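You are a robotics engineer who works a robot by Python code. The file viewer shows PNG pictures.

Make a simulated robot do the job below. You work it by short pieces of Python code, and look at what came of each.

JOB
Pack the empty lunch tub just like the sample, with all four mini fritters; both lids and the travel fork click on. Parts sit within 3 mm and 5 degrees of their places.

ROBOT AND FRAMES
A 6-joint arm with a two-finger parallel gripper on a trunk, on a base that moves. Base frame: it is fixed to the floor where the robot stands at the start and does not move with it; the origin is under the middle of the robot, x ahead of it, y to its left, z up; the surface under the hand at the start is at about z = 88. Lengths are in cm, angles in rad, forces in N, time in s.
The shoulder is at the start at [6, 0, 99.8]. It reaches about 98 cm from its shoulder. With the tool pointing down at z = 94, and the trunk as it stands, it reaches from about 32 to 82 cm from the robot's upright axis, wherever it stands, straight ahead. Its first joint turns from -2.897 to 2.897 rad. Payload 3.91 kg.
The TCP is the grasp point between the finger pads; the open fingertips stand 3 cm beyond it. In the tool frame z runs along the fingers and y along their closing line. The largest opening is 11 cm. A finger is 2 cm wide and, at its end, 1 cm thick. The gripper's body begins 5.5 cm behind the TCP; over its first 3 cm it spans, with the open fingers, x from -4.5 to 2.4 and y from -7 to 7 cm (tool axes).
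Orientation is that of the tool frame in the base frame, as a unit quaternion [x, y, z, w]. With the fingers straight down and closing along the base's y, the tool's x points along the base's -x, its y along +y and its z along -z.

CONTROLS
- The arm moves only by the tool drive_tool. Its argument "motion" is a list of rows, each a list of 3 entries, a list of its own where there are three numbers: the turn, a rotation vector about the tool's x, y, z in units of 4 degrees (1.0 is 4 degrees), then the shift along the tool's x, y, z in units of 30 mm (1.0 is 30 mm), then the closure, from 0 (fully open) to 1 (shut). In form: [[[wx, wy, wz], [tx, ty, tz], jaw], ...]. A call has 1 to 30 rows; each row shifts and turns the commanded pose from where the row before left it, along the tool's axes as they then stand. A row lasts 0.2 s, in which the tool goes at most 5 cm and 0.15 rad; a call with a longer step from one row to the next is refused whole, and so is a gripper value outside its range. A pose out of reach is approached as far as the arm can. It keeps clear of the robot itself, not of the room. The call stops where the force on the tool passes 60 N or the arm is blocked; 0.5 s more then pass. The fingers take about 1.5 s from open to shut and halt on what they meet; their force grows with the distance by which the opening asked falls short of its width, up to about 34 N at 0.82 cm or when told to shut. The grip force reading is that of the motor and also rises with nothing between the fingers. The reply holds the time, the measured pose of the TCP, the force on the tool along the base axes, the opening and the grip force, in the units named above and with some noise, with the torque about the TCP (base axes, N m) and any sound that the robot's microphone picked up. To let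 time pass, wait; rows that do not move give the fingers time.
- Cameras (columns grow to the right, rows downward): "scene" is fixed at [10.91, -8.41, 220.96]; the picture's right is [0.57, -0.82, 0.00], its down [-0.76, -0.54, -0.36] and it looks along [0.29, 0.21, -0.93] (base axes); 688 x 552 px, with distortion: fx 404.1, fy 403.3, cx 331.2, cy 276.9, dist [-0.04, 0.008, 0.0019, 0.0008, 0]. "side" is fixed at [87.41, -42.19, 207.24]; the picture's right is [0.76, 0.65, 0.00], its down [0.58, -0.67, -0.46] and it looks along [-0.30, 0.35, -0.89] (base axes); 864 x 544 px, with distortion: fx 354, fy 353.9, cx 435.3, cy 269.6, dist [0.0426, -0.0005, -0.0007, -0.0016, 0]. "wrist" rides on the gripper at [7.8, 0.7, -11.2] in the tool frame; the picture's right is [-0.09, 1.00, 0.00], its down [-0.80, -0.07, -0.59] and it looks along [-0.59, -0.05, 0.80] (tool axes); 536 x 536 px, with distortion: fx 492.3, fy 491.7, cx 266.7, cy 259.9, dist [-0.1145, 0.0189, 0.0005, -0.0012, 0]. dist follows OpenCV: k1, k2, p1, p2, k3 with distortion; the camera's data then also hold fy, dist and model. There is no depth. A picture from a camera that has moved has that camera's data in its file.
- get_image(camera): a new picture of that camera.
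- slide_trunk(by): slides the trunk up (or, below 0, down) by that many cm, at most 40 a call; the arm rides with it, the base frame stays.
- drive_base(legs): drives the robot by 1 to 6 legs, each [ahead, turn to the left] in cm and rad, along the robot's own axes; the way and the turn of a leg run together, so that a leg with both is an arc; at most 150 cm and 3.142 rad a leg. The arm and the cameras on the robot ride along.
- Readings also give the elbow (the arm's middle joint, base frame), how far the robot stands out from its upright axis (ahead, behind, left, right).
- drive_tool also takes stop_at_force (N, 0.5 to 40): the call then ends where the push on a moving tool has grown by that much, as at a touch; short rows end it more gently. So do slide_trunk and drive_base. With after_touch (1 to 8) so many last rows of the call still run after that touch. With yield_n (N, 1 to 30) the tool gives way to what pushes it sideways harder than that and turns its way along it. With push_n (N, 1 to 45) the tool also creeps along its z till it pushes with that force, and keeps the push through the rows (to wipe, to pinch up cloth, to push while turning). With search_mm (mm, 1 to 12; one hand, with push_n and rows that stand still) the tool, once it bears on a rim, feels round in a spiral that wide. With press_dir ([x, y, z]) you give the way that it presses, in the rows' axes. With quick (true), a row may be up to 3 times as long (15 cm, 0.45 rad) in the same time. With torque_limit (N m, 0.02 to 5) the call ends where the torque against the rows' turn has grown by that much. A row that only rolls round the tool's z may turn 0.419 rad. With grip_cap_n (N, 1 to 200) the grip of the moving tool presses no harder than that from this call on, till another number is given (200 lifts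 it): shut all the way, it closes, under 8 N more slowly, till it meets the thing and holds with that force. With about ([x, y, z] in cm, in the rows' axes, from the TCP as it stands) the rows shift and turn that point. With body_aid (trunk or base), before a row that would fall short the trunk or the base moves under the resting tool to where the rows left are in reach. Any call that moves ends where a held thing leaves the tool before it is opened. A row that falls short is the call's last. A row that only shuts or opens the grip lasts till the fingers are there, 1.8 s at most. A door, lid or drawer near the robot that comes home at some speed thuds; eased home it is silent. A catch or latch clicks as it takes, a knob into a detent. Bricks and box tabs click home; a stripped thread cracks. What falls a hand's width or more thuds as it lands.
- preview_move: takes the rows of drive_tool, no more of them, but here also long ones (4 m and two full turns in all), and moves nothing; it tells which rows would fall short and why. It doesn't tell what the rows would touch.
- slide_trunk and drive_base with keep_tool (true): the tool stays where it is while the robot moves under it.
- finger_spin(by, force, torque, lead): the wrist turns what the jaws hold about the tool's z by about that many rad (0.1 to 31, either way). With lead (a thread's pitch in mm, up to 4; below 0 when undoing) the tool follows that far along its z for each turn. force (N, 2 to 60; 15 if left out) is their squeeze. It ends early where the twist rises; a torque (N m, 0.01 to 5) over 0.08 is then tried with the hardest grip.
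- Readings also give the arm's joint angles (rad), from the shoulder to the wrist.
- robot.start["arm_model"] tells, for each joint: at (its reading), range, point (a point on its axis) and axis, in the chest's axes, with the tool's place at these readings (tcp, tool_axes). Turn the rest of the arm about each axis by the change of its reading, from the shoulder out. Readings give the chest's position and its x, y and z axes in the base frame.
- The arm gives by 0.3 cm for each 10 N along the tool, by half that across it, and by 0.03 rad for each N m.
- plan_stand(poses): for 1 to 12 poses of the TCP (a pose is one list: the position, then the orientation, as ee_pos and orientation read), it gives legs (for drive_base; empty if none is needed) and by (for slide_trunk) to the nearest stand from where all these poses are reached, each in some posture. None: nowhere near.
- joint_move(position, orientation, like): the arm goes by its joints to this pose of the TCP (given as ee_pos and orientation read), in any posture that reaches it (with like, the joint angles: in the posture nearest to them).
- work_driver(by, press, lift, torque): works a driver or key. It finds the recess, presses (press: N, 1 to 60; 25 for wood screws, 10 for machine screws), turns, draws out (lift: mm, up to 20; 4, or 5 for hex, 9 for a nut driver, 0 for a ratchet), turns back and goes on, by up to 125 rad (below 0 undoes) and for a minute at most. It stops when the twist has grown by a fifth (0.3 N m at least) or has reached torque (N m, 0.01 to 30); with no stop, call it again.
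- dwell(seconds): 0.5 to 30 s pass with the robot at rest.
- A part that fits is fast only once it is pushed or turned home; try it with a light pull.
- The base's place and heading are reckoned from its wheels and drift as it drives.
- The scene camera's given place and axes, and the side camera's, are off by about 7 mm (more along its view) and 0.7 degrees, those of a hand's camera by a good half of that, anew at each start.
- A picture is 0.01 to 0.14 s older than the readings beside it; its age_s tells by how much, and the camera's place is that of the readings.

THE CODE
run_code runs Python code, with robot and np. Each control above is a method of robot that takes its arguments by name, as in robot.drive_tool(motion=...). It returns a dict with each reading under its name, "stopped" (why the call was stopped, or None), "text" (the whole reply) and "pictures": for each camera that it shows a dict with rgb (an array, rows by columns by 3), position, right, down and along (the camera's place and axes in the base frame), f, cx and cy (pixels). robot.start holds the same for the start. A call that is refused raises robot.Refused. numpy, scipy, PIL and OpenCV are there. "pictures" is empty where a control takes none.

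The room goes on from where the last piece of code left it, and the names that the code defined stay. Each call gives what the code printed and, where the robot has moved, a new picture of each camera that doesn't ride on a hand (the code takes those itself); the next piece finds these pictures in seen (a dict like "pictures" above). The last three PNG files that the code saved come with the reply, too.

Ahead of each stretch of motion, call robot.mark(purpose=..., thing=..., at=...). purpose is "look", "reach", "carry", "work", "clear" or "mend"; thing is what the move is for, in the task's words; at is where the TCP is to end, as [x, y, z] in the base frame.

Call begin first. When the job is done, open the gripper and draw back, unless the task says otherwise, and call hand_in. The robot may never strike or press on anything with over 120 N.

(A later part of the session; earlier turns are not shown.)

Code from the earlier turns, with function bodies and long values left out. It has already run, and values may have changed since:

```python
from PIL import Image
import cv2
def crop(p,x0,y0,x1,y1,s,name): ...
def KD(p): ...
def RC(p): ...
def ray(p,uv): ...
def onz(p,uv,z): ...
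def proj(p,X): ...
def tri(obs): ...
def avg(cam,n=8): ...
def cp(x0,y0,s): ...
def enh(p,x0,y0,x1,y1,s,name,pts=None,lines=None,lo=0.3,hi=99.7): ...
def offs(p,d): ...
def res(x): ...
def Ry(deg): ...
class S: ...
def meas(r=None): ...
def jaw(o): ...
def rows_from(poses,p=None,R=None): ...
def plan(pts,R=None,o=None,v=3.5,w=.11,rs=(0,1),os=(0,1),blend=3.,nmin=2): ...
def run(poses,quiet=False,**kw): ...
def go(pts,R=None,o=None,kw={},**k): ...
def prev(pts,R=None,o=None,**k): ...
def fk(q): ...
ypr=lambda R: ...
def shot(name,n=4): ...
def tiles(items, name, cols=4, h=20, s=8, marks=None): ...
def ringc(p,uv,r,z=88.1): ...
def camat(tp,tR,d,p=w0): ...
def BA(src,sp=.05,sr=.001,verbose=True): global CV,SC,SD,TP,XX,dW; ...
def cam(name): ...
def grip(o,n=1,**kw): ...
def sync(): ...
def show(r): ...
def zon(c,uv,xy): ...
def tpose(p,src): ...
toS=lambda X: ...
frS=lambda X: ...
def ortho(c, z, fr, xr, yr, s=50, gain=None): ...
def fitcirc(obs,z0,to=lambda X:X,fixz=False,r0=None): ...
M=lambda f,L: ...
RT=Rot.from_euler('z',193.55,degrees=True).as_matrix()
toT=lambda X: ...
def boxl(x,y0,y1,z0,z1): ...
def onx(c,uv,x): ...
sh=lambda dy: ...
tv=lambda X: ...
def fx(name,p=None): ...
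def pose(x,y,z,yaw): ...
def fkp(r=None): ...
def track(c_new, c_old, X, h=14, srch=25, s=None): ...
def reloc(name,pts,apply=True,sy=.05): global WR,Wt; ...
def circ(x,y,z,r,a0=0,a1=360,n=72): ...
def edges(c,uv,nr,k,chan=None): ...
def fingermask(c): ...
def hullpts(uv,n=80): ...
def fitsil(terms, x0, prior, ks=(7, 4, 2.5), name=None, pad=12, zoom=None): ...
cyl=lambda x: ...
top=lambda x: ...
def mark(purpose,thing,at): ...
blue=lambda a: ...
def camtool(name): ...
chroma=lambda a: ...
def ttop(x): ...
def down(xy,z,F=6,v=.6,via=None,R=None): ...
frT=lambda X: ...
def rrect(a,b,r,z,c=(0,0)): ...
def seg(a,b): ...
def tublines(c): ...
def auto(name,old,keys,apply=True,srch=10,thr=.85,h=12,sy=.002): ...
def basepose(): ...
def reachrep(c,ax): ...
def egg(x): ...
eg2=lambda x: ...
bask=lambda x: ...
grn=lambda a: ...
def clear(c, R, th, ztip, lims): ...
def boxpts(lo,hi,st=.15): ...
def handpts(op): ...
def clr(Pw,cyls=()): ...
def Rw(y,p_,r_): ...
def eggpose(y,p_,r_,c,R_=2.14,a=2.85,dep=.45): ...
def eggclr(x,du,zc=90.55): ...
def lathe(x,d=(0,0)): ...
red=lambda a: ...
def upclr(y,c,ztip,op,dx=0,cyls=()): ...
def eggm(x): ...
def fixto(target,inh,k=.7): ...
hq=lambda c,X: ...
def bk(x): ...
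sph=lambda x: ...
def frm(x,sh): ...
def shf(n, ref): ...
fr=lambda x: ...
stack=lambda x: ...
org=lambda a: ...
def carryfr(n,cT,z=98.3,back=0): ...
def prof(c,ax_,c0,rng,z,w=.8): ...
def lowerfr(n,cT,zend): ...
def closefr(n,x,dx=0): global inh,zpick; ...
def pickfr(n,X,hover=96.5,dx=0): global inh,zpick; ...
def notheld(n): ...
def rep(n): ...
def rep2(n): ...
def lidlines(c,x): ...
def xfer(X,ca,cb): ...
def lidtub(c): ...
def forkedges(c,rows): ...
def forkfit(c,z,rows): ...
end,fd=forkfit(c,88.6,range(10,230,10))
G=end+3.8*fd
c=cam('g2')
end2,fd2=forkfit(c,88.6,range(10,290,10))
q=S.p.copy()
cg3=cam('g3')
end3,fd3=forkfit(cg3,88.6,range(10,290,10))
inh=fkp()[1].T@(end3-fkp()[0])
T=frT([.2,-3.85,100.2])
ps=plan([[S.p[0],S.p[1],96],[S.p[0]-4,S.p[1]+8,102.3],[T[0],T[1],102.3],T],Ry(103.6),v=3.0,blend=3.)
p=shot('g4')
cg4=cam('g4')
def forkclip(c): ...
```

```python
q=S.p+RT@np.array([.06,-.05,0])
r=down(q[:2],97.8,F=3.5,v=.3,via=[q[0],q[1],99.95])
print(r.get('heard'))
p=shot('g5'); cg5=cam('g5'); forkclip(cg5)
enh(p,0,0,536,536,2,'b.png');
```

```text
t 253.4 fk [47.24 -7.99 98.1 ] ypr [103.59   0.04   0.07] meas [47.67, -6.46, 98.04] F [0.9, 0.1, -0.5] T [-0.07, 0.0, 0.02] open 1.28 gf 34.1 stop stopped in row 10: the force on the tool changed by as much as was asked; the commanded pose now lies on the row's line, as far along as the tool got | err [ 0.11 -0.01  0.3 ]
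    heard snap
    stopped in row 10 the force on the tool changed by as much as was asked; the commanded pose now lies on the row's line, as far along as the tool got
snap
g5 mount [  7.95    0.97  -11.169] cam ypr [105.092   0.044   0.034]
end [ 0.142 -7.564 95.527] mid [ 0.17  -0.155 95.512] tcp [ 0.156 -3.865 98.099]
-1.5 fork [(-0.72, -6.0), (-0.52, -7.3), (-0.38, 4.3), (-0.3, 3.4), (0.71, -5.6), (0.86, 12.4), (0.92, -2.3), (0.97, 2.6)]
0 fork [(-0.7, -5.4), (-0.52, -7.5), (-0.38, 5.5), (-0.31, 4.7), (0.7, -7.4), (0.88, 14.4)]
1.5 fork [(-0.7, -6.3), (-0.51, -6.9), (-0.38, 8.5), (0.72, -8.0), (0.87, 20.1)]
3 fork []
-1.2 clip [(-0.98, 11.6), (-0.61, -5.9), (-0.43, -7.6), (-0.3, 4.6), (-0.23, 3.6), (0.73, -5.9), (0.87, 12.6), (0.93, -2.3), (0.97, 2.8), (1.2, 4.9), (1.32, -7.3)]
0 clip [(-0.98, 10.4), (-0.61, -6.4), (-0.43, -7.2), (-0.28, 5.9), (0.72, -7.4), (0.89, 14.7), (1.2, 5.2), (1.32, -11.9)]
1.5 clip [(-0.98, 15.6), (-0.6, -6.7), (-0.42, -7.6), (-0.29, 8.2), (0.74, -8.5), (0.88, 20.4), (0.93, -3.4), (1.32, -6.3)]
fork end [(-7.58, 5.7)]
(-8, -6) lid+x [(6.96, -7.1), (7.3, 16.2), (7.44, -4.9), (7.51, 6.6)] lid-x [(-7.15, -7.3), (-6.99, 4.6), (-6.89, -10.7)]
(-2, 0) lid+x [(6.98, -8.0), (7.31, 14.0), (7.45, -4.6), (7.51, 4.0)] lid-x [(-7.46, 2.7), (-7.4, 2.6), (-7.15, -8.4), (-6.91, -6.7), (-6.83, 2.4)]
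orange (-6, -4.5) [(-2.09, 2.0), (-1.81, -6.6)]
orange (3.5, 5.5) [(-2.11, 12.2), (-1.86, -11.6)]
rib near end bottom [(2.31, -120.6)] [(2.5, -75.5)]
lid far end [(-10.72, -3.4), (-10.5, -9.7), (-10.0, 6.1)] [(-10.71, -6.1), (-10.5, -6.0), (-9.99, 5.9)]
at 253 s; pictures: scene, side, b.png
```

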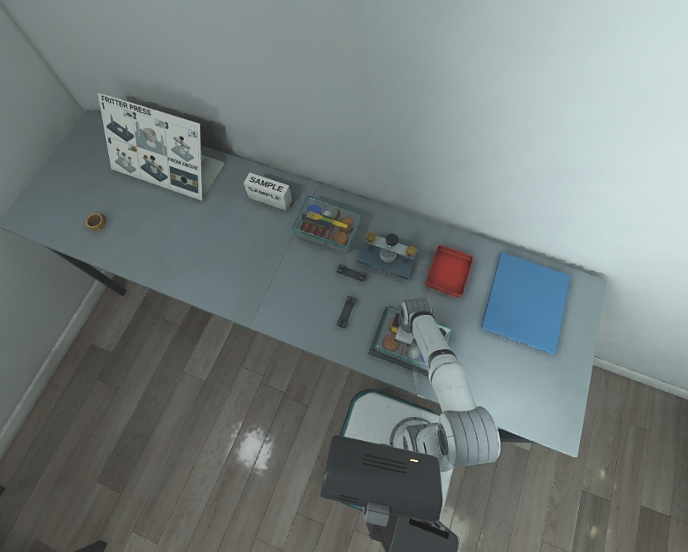

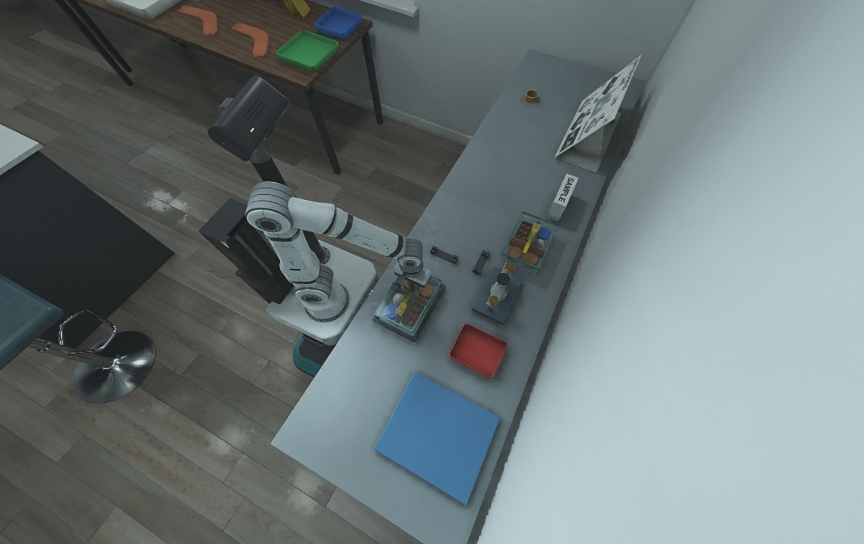

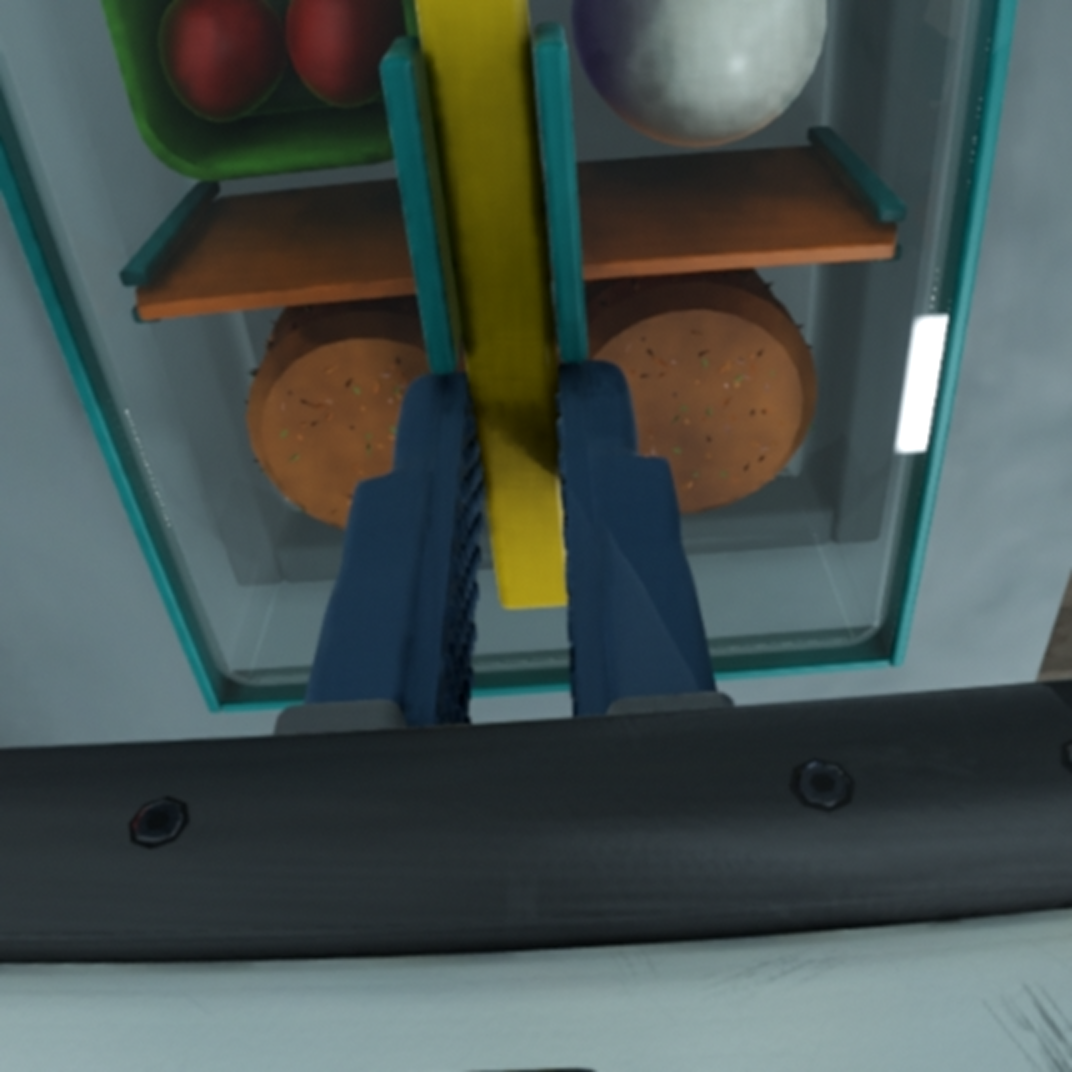

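```python
P0=S.p.copy(); R0_=S.R.copy()
mark('work','travel fork',S.p+[0,0,.2])
r=run([(S.p+[0,0,dz],S.R,S.open) for dz in (.08,.16,.24,.24,.24)],stop_at_force=3)
print(r['text'])
p=shot('g6'); cg6=cam('g6'); forkclip(cg6)
enh(p,0,0,536,536,2,'b.png');
```

```text
t 254.5 fk [47.26 -7.98 98.08] ypr [103.59   0.07   0.11] meas [47.66, -6.46, 98.04] F [-0.5, -0.3, 0.5] T [-0.07, 0.01, -0.05] open 1.28 gf 34.7 stop stopped in row 3: the force on the tool changed by as much as was asked; the commanded pose now lies on the row's line, as far along as the tool got | err [ 0.13  0.01 -0.21]
    stopped in row 3 the force on the tool changed by as much as was asked; the commanded pose now lies on the row's line, as far along as the tool got
clock: 254.5
ee_pos: [47.66, -6.46, 98.04]
orientation: [0.794, -0.608, 0.0, 0.001]
ft_force: [-0.5, -0.3, 0.5]
torque: [-0.07, 0.01, -0.05]
opening: 1.28
grasp_force: 34.7
joint angles: [-0.457, -0.024, 0.0, 2.306, 0.0, 0.862, -1.08]
elbow: [25.17, -27.21, 140.12]
joints allow a turn about the tool's z of: [4.014, -1.92]
trunk travel left (down, up): [-42.3, 18.7]
robot x, y, heading: [17.94, -30.72, 0.296]
stands out: [41.6, 26.0, 26.3, 26.3]
chest position: [17.66, -30.94, 99.91]
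chest axes: [[0.9564, 0.2922, 0.0], [-0.2922, 0.9564, 0.0], [0.0, 0.0, 1.0]]
stopped in row 3: the force on the tool changed by as much as was asked; the commanded pose now lies on the row's line, as far along as the tool got
g6 mount [  7.95    0.97  -11.169] cam ypr [105.023   0.051   0.041]
end [ 0.122 -7.574 95.504] mid [ 0.15  -0.164 95.492] tcp [ 0.134 -3.876 98.078]
-1.5 fork [(-0.74, -5.9), (-0.54, -7.1), (-0.39, 3.8), (-0.31, 3.3), (0.7, -5.3), (0.84, 12.0), (0.9, -2.4), (0.96, 3.6)]
0 fork [(-0.72, -5.0), (-0.54, -7.1), (-0.4, 5.4), (0.68, -7.1), (0.86, 14.4), (0.97, 3.8)]
1.5 fork [(-0.73, -6.7), (-0.53, -6.7), (-0.41, 8.6), (0.7, -7.8), (0.85, 19.3)]
3 fork []
-1.2 clip [(-0.99, 11.0), (-0.64, -6.4), (-0.45, -7.2), (-0.31, 4.2), (-0.24, 3.5), (0.71, -5.6), (0.85, 12.1), (0.91, -2.4), (0.96, 4.0), (1.18, 5.1), (1.29, -6.9)]
0 clip [(-1.0, 10.6), (-0.62, -5.5), (-0.45, -6.7), (-0.31, 5.8), (0.69, -7.4), (0.87, 14.6), (0.97, 3.5), (1.17, 5.0), (1.3, -11.5)]
1.5 clip [(-1.0, 15.5), (-0.62, -6.6), (-0.44, -7.7), (-0.32, 8.0), (0.72, -8.2), (0.85, 19.8), (0.91, -3.4), (1.3, -5.9)]
fork end [(-7.59, 5.5)]
(-8, -6) lid+x [(6.94, -6.9), (7.28, 15.9), (7.42, -4.7), (7.49, 6.8)] lid-x [(-7.15, -7.2), (-6.99, 4.3), (-6.89, -10.6)]
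(-2, 0) lid+x [(6.95, -7.8), (7.16, -1.9), (7.28, 13.6), (7.42, -4.7), (7.48, 3.8)] lid-x [(-7.46, 2.7), (-7.44, 2.7), (-7.15, -8.4), (-6.91, -6.4), (-6.84, 2.3)]
orange (-6, -4.5) [(-2.1, 1.7), (-1.82, -6.7)]
orange (3.5, 5.5) [(-2.11, 11.9), (-1.86, -11.6)]
rib near end bottom [(2.3, -116.6)] [(2.49, -75.6)]
lid far end [(-10.7, -3.3), (-10.49, -9.7), (-9.98, 6.0)] [(-10.69, -6.0), (-10.48, -5.8), (-9.97, 5.9)]
at 254 s; pictures: scene, side, b.png
```

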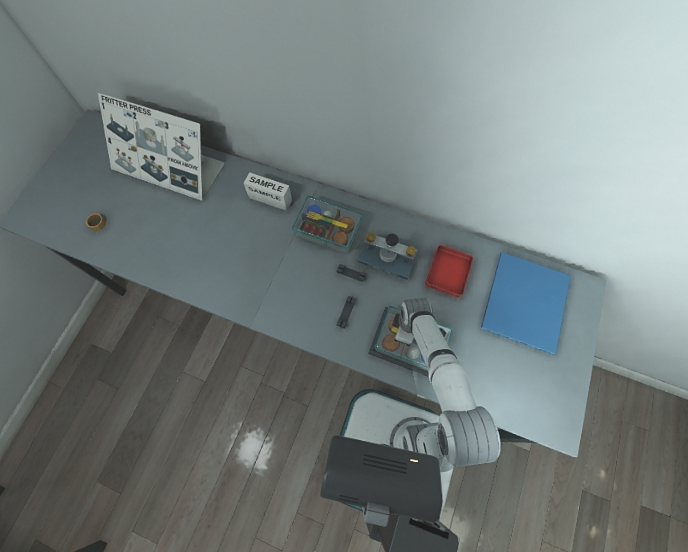

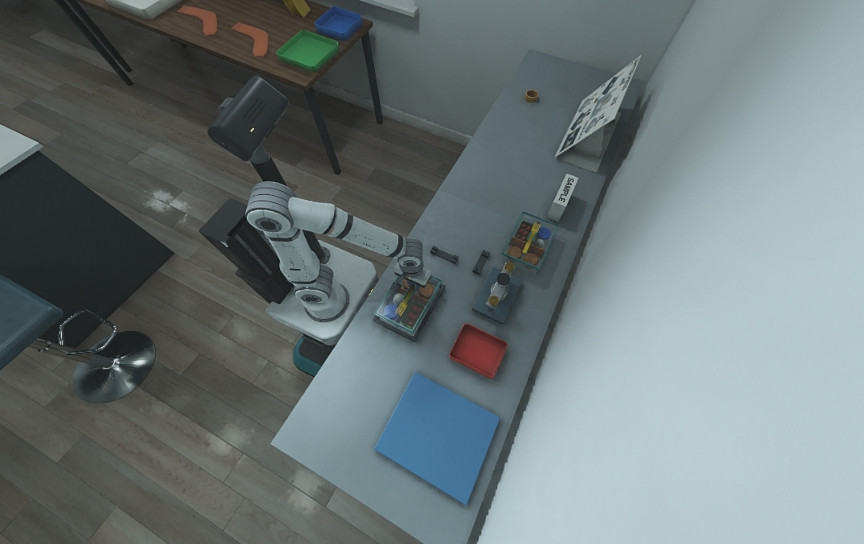

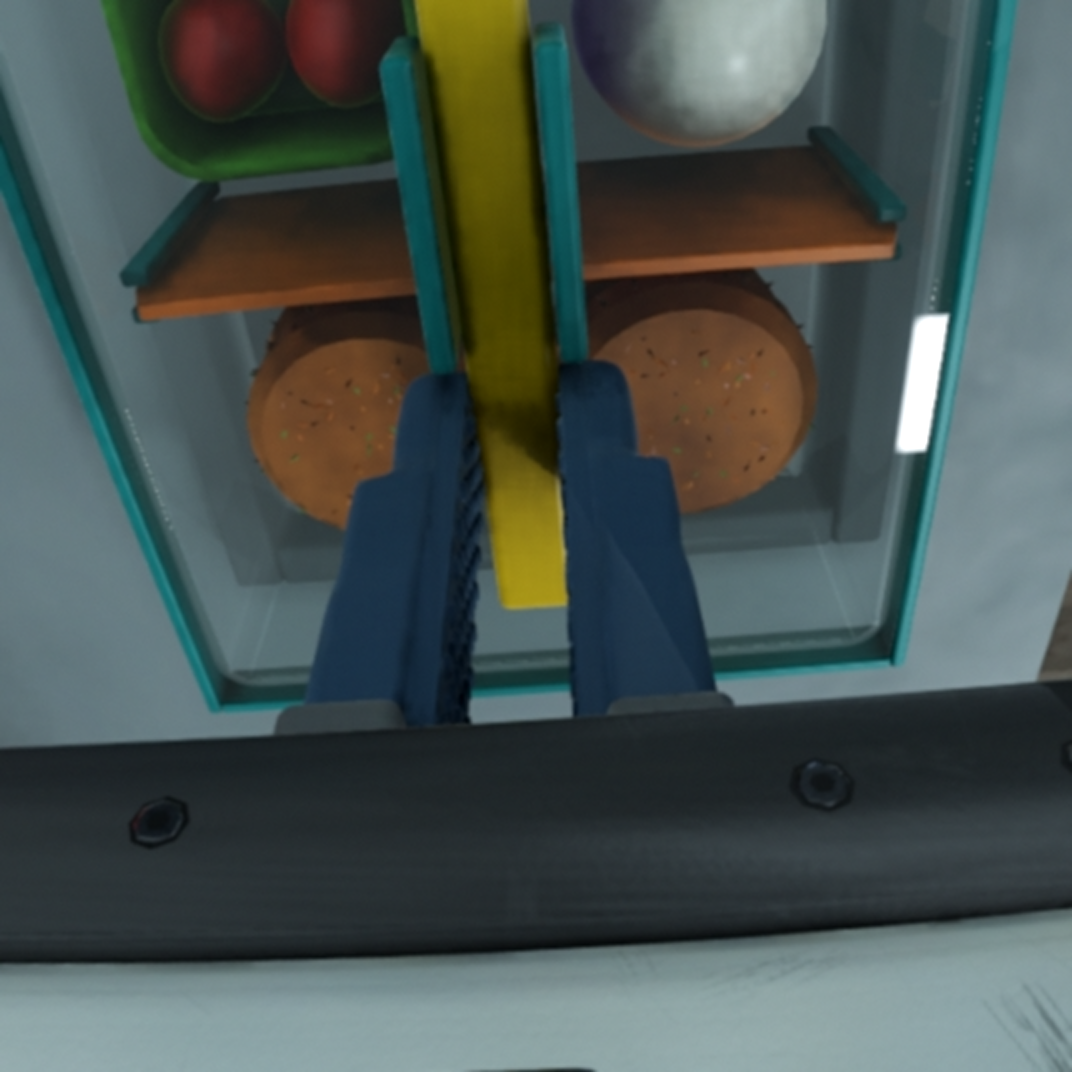

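```python
S.p=P0.copy(); S.R=R0_.copy()
E=frT([-2,17,117])
mark('clear','travel fork',E)
grip(3.6,1)
ps=plan([[S.p[0],S.p[1],106],E],o=10.9,v=3.0,blend=4.,os=(.2,1))
print(robot.preview_move(motion=rows_from(ps))['text'][:300])
r=run(ps)
p=shot('z1'); cz=cam('z1')
enh(p,0,0,536,536,2,'b.png');
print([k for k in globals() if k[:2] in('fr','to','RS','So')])
```

```text
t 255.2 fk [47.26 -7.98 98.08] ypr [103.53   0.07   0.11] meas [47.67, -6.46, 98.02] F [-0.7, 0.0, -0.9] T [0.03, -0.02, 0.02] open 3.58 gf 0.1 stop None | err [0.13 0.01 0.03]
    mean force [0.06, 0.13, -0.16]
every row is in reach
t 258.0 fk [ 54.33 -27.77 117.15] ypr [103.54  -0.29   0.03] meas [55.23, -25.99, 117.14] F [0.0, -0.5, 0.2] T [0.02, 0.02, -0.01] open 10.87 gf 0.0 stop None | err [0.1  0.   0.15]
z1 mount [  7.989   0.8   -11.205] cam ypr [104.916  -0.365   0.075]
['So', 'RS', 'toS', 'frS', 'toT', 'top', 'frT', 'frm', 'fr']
at 258 s; pictures: scene, side, b.png
```

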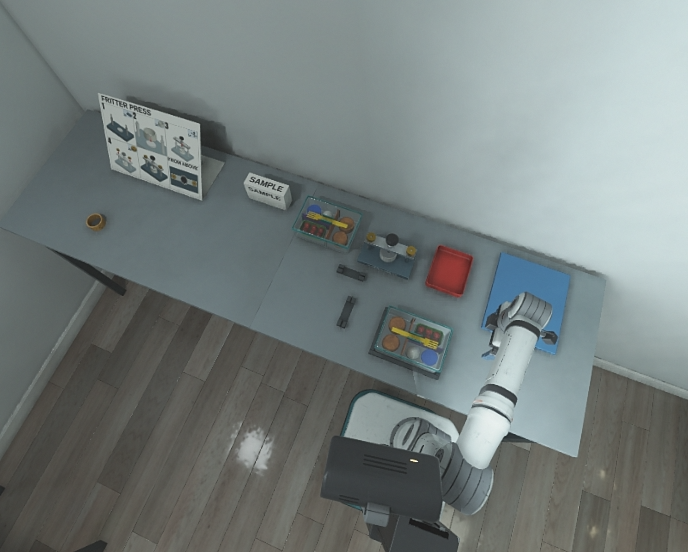

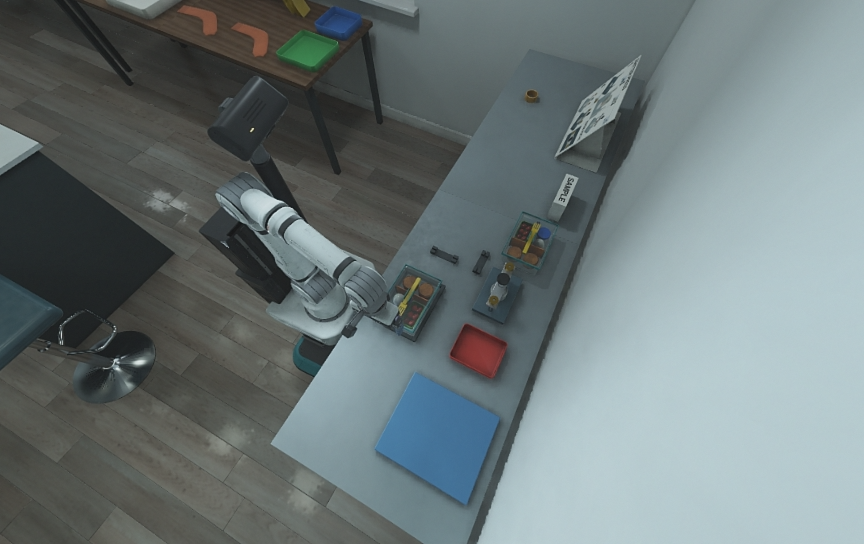

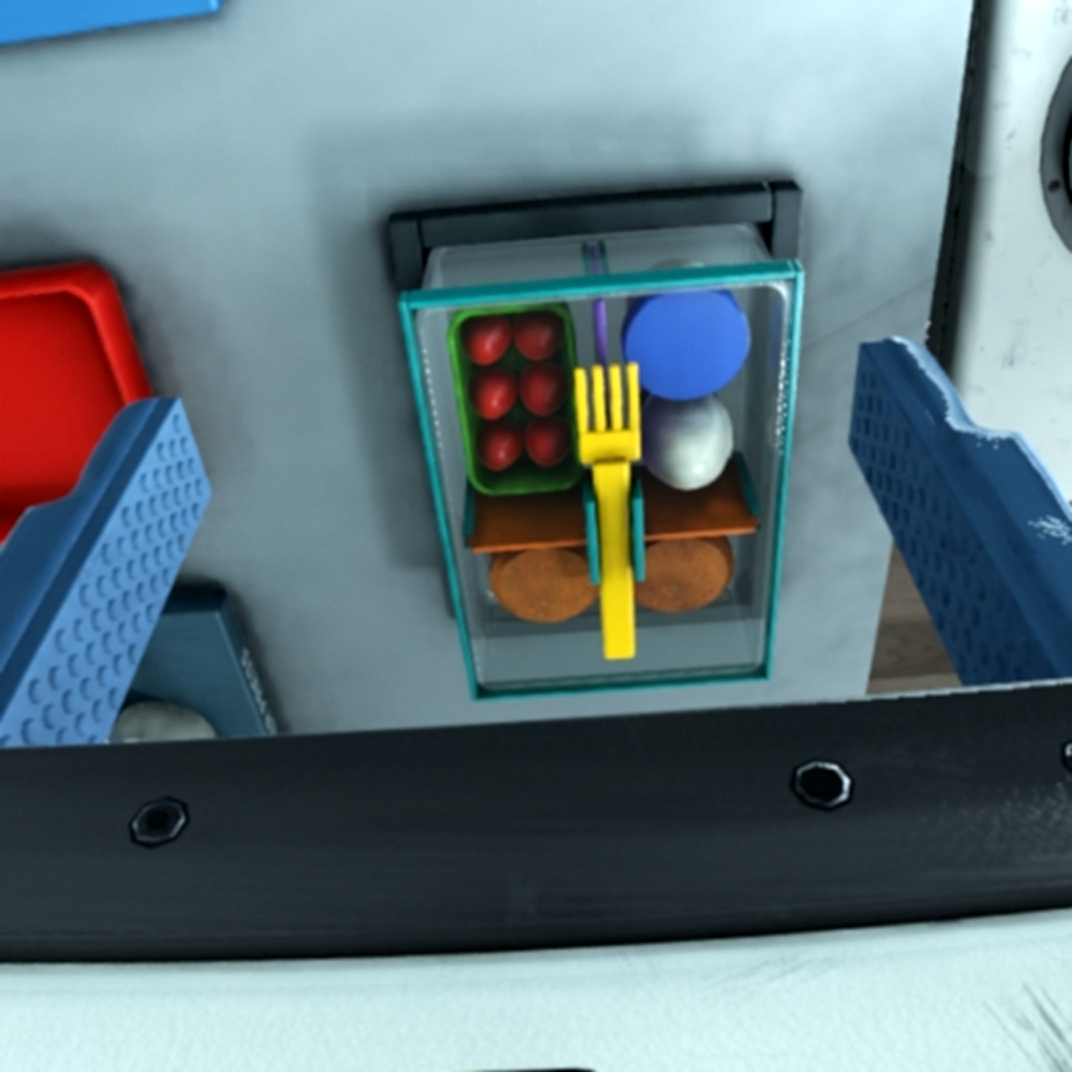

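```python
def rect(c,f,z,off=(0,0)):
    xs=np.arange(-8.5,8.5,.04); ys=np.arange(12,-12,-.04); A,B=np.meshgrid(xs,ys)
    uv=proj(c,f(np.stack([A+off[0],B+off[1],0*A+z],-1))).astype(np.float32)
    a=cv2.remap((c['rgbf'] if 'rgbf' in c else c['rgb']).astype(np.float32),uv[...,0],uv[...,1],cv2.INTER_CUBIC)
    a=np.ascontiguousarray(np.clip(a/np.percentile(a,99)*230,0,255).astype(np.uint8))
    b=a.copy()
    for x in range(-8,9,2): cv2.line(b,(int((x+8.5)/.04),0),(int((x+8.5)/.04),600),(255,255,255),1)
    for y in range(-12,13,2): cv2.line(b,(0,int((12-y)/.04)),(425,int((12-y)/.04)),(255,255,255),1)
    return (a*.8+b*.2).astype(np.uint8)
print('lid ends',prof(cz,1,-10.6,(-5,5),94.69,.6),prof(cz,1,10.6,(-5,5),94.69,.6),'sides',prof(cz,0,7.3,(-5,5),94.69,.5),prof(cz,0,-7.3,(-5,5),94.69,.5))
print('fork',prof(cz,1,-7.4,(-.2,.4),95.55,.6),prof(cz,0,0,(-6.5,-4),95.55,1.2))
rows_=[np.hstack([rect(CV['s1'],frS,z),rect(CV['s2'],frS,z),rect(cz,frT,z,(.1,-.1))]) for z in (92.3,95.5)]
Image.fromarray(np.vstack(rows_)).save('a.png')
s0=robot.start['pictures']['scene']['rgb']; s1_=seen['scene']['rgb']
Image.fromarray(cv2.resize(np.vstack([s0[80:420,60:620],s1_[80:420,60:620]]),None,fx=2,fy=2,interpolation=cv2.INTER_CUBIC)).save('b.png')
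```

```text
lid ends [(-10.4, -3.4)] [(10.14, 4.2), (10.38, 0.7), (10.6, -5.1), (11.05, 2.7)] sides [(6.83, 2.4), (7.03, -2.6), (7.3, 5.3), (7.51, -1.2)] [(-7.57, -1.1), (-7.19, 3.2), (-6.92, -3.0)]
fork [(-7.44, 4.0)] [(-0.58, 4.8), (0.84, -7.5)]
at 258 s; pictures: a.png, b.png
```

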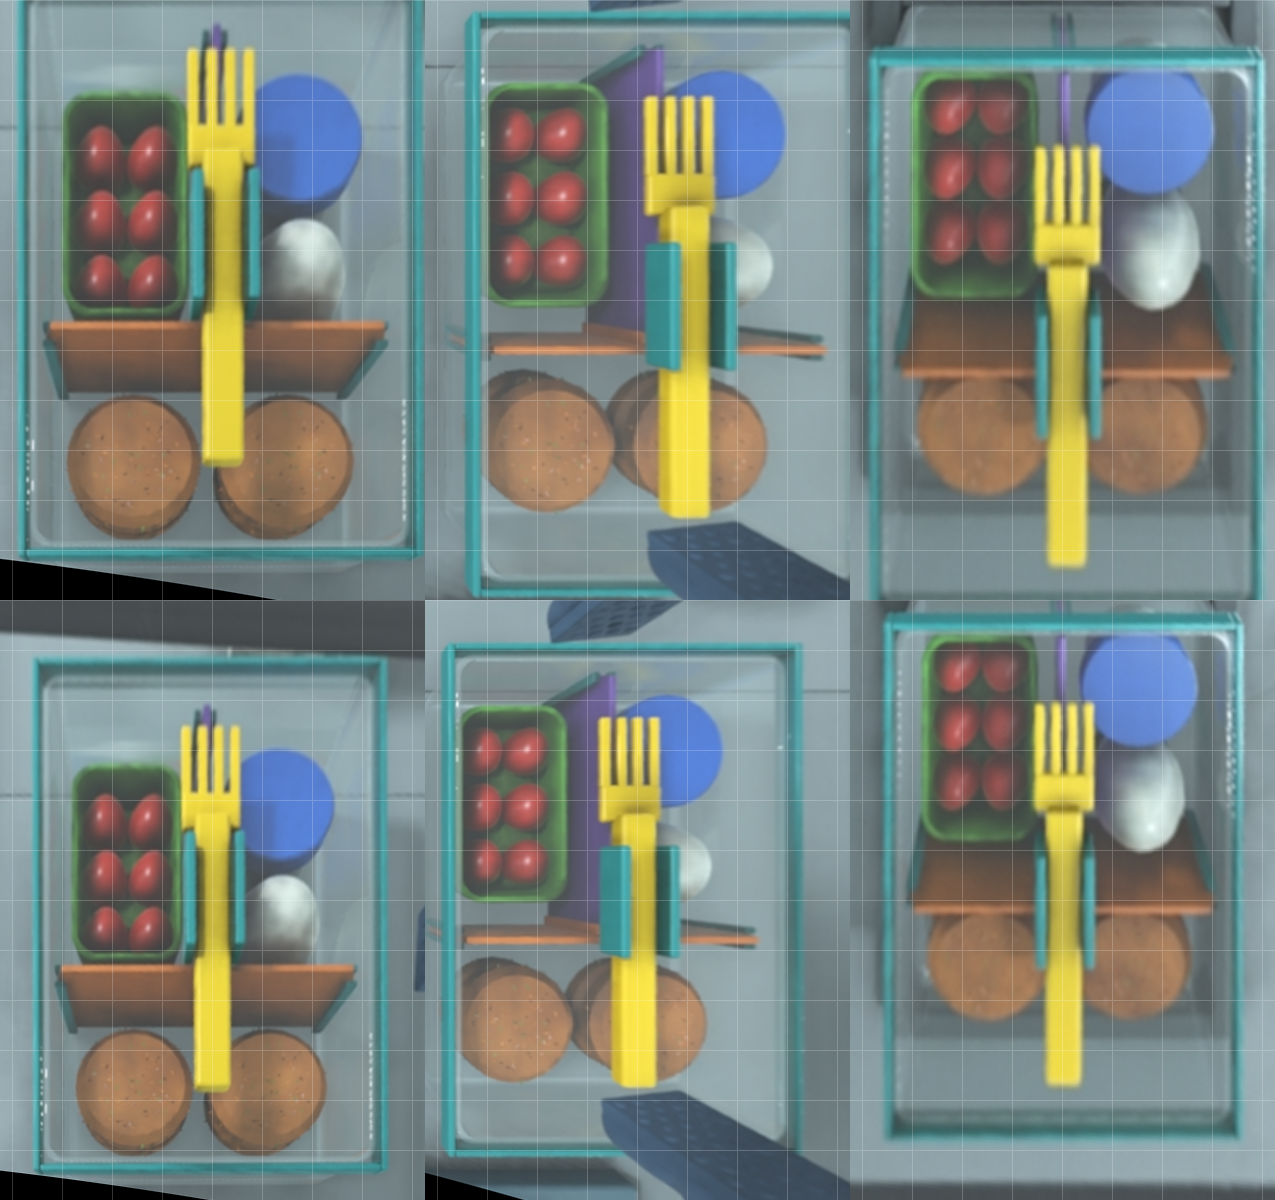

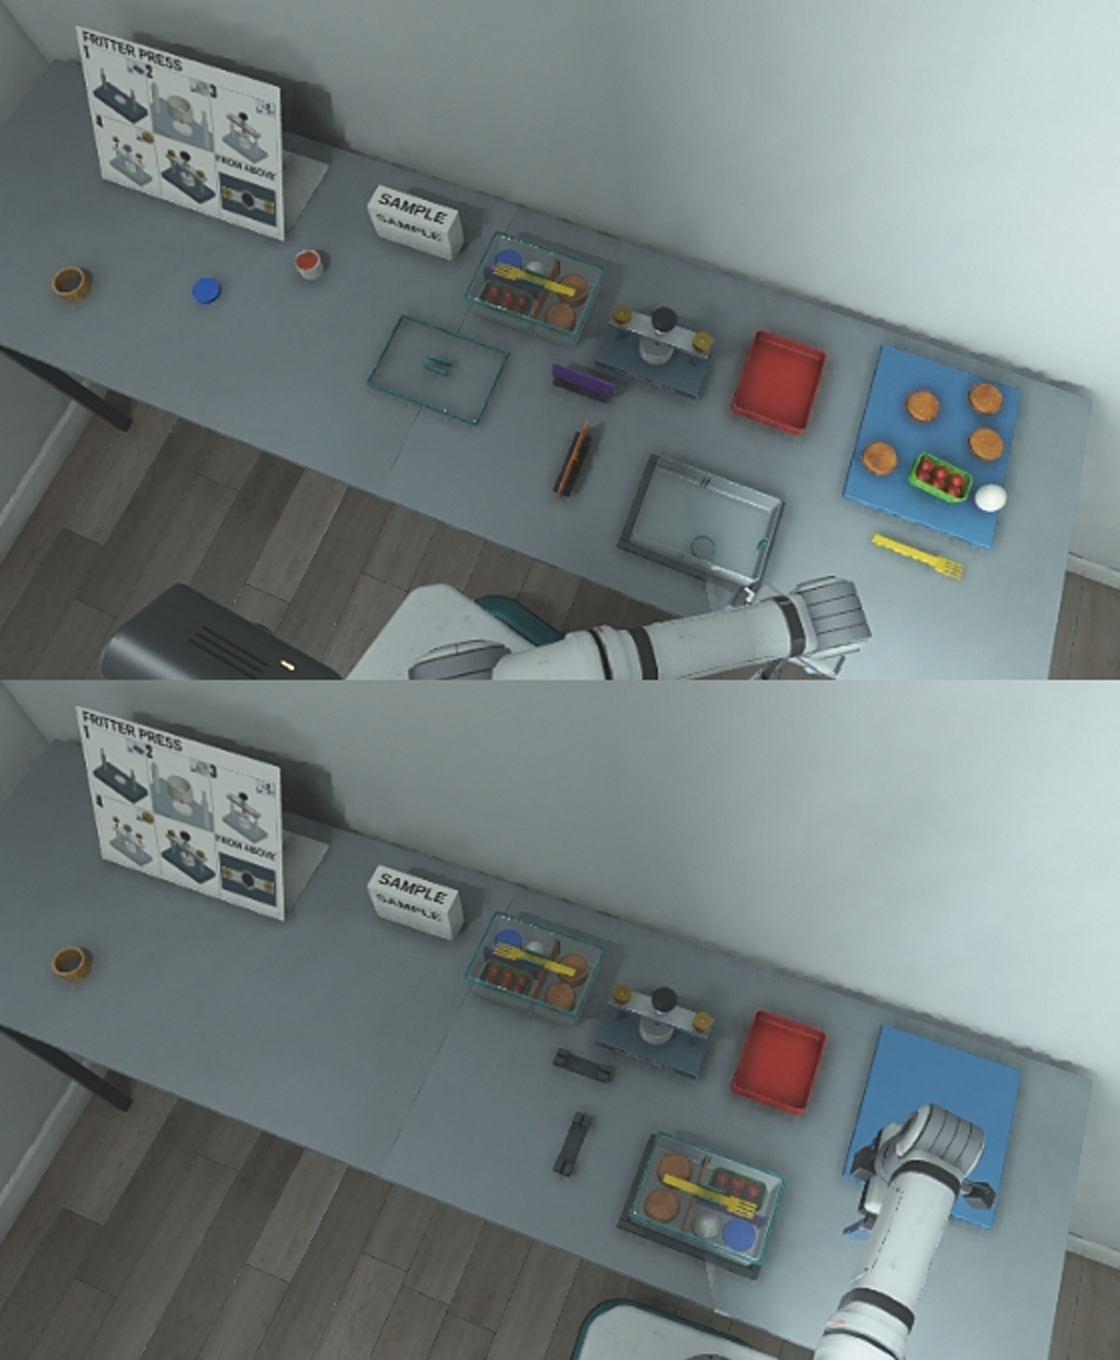

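Request:
hand_in()

```text
Handed in.
```

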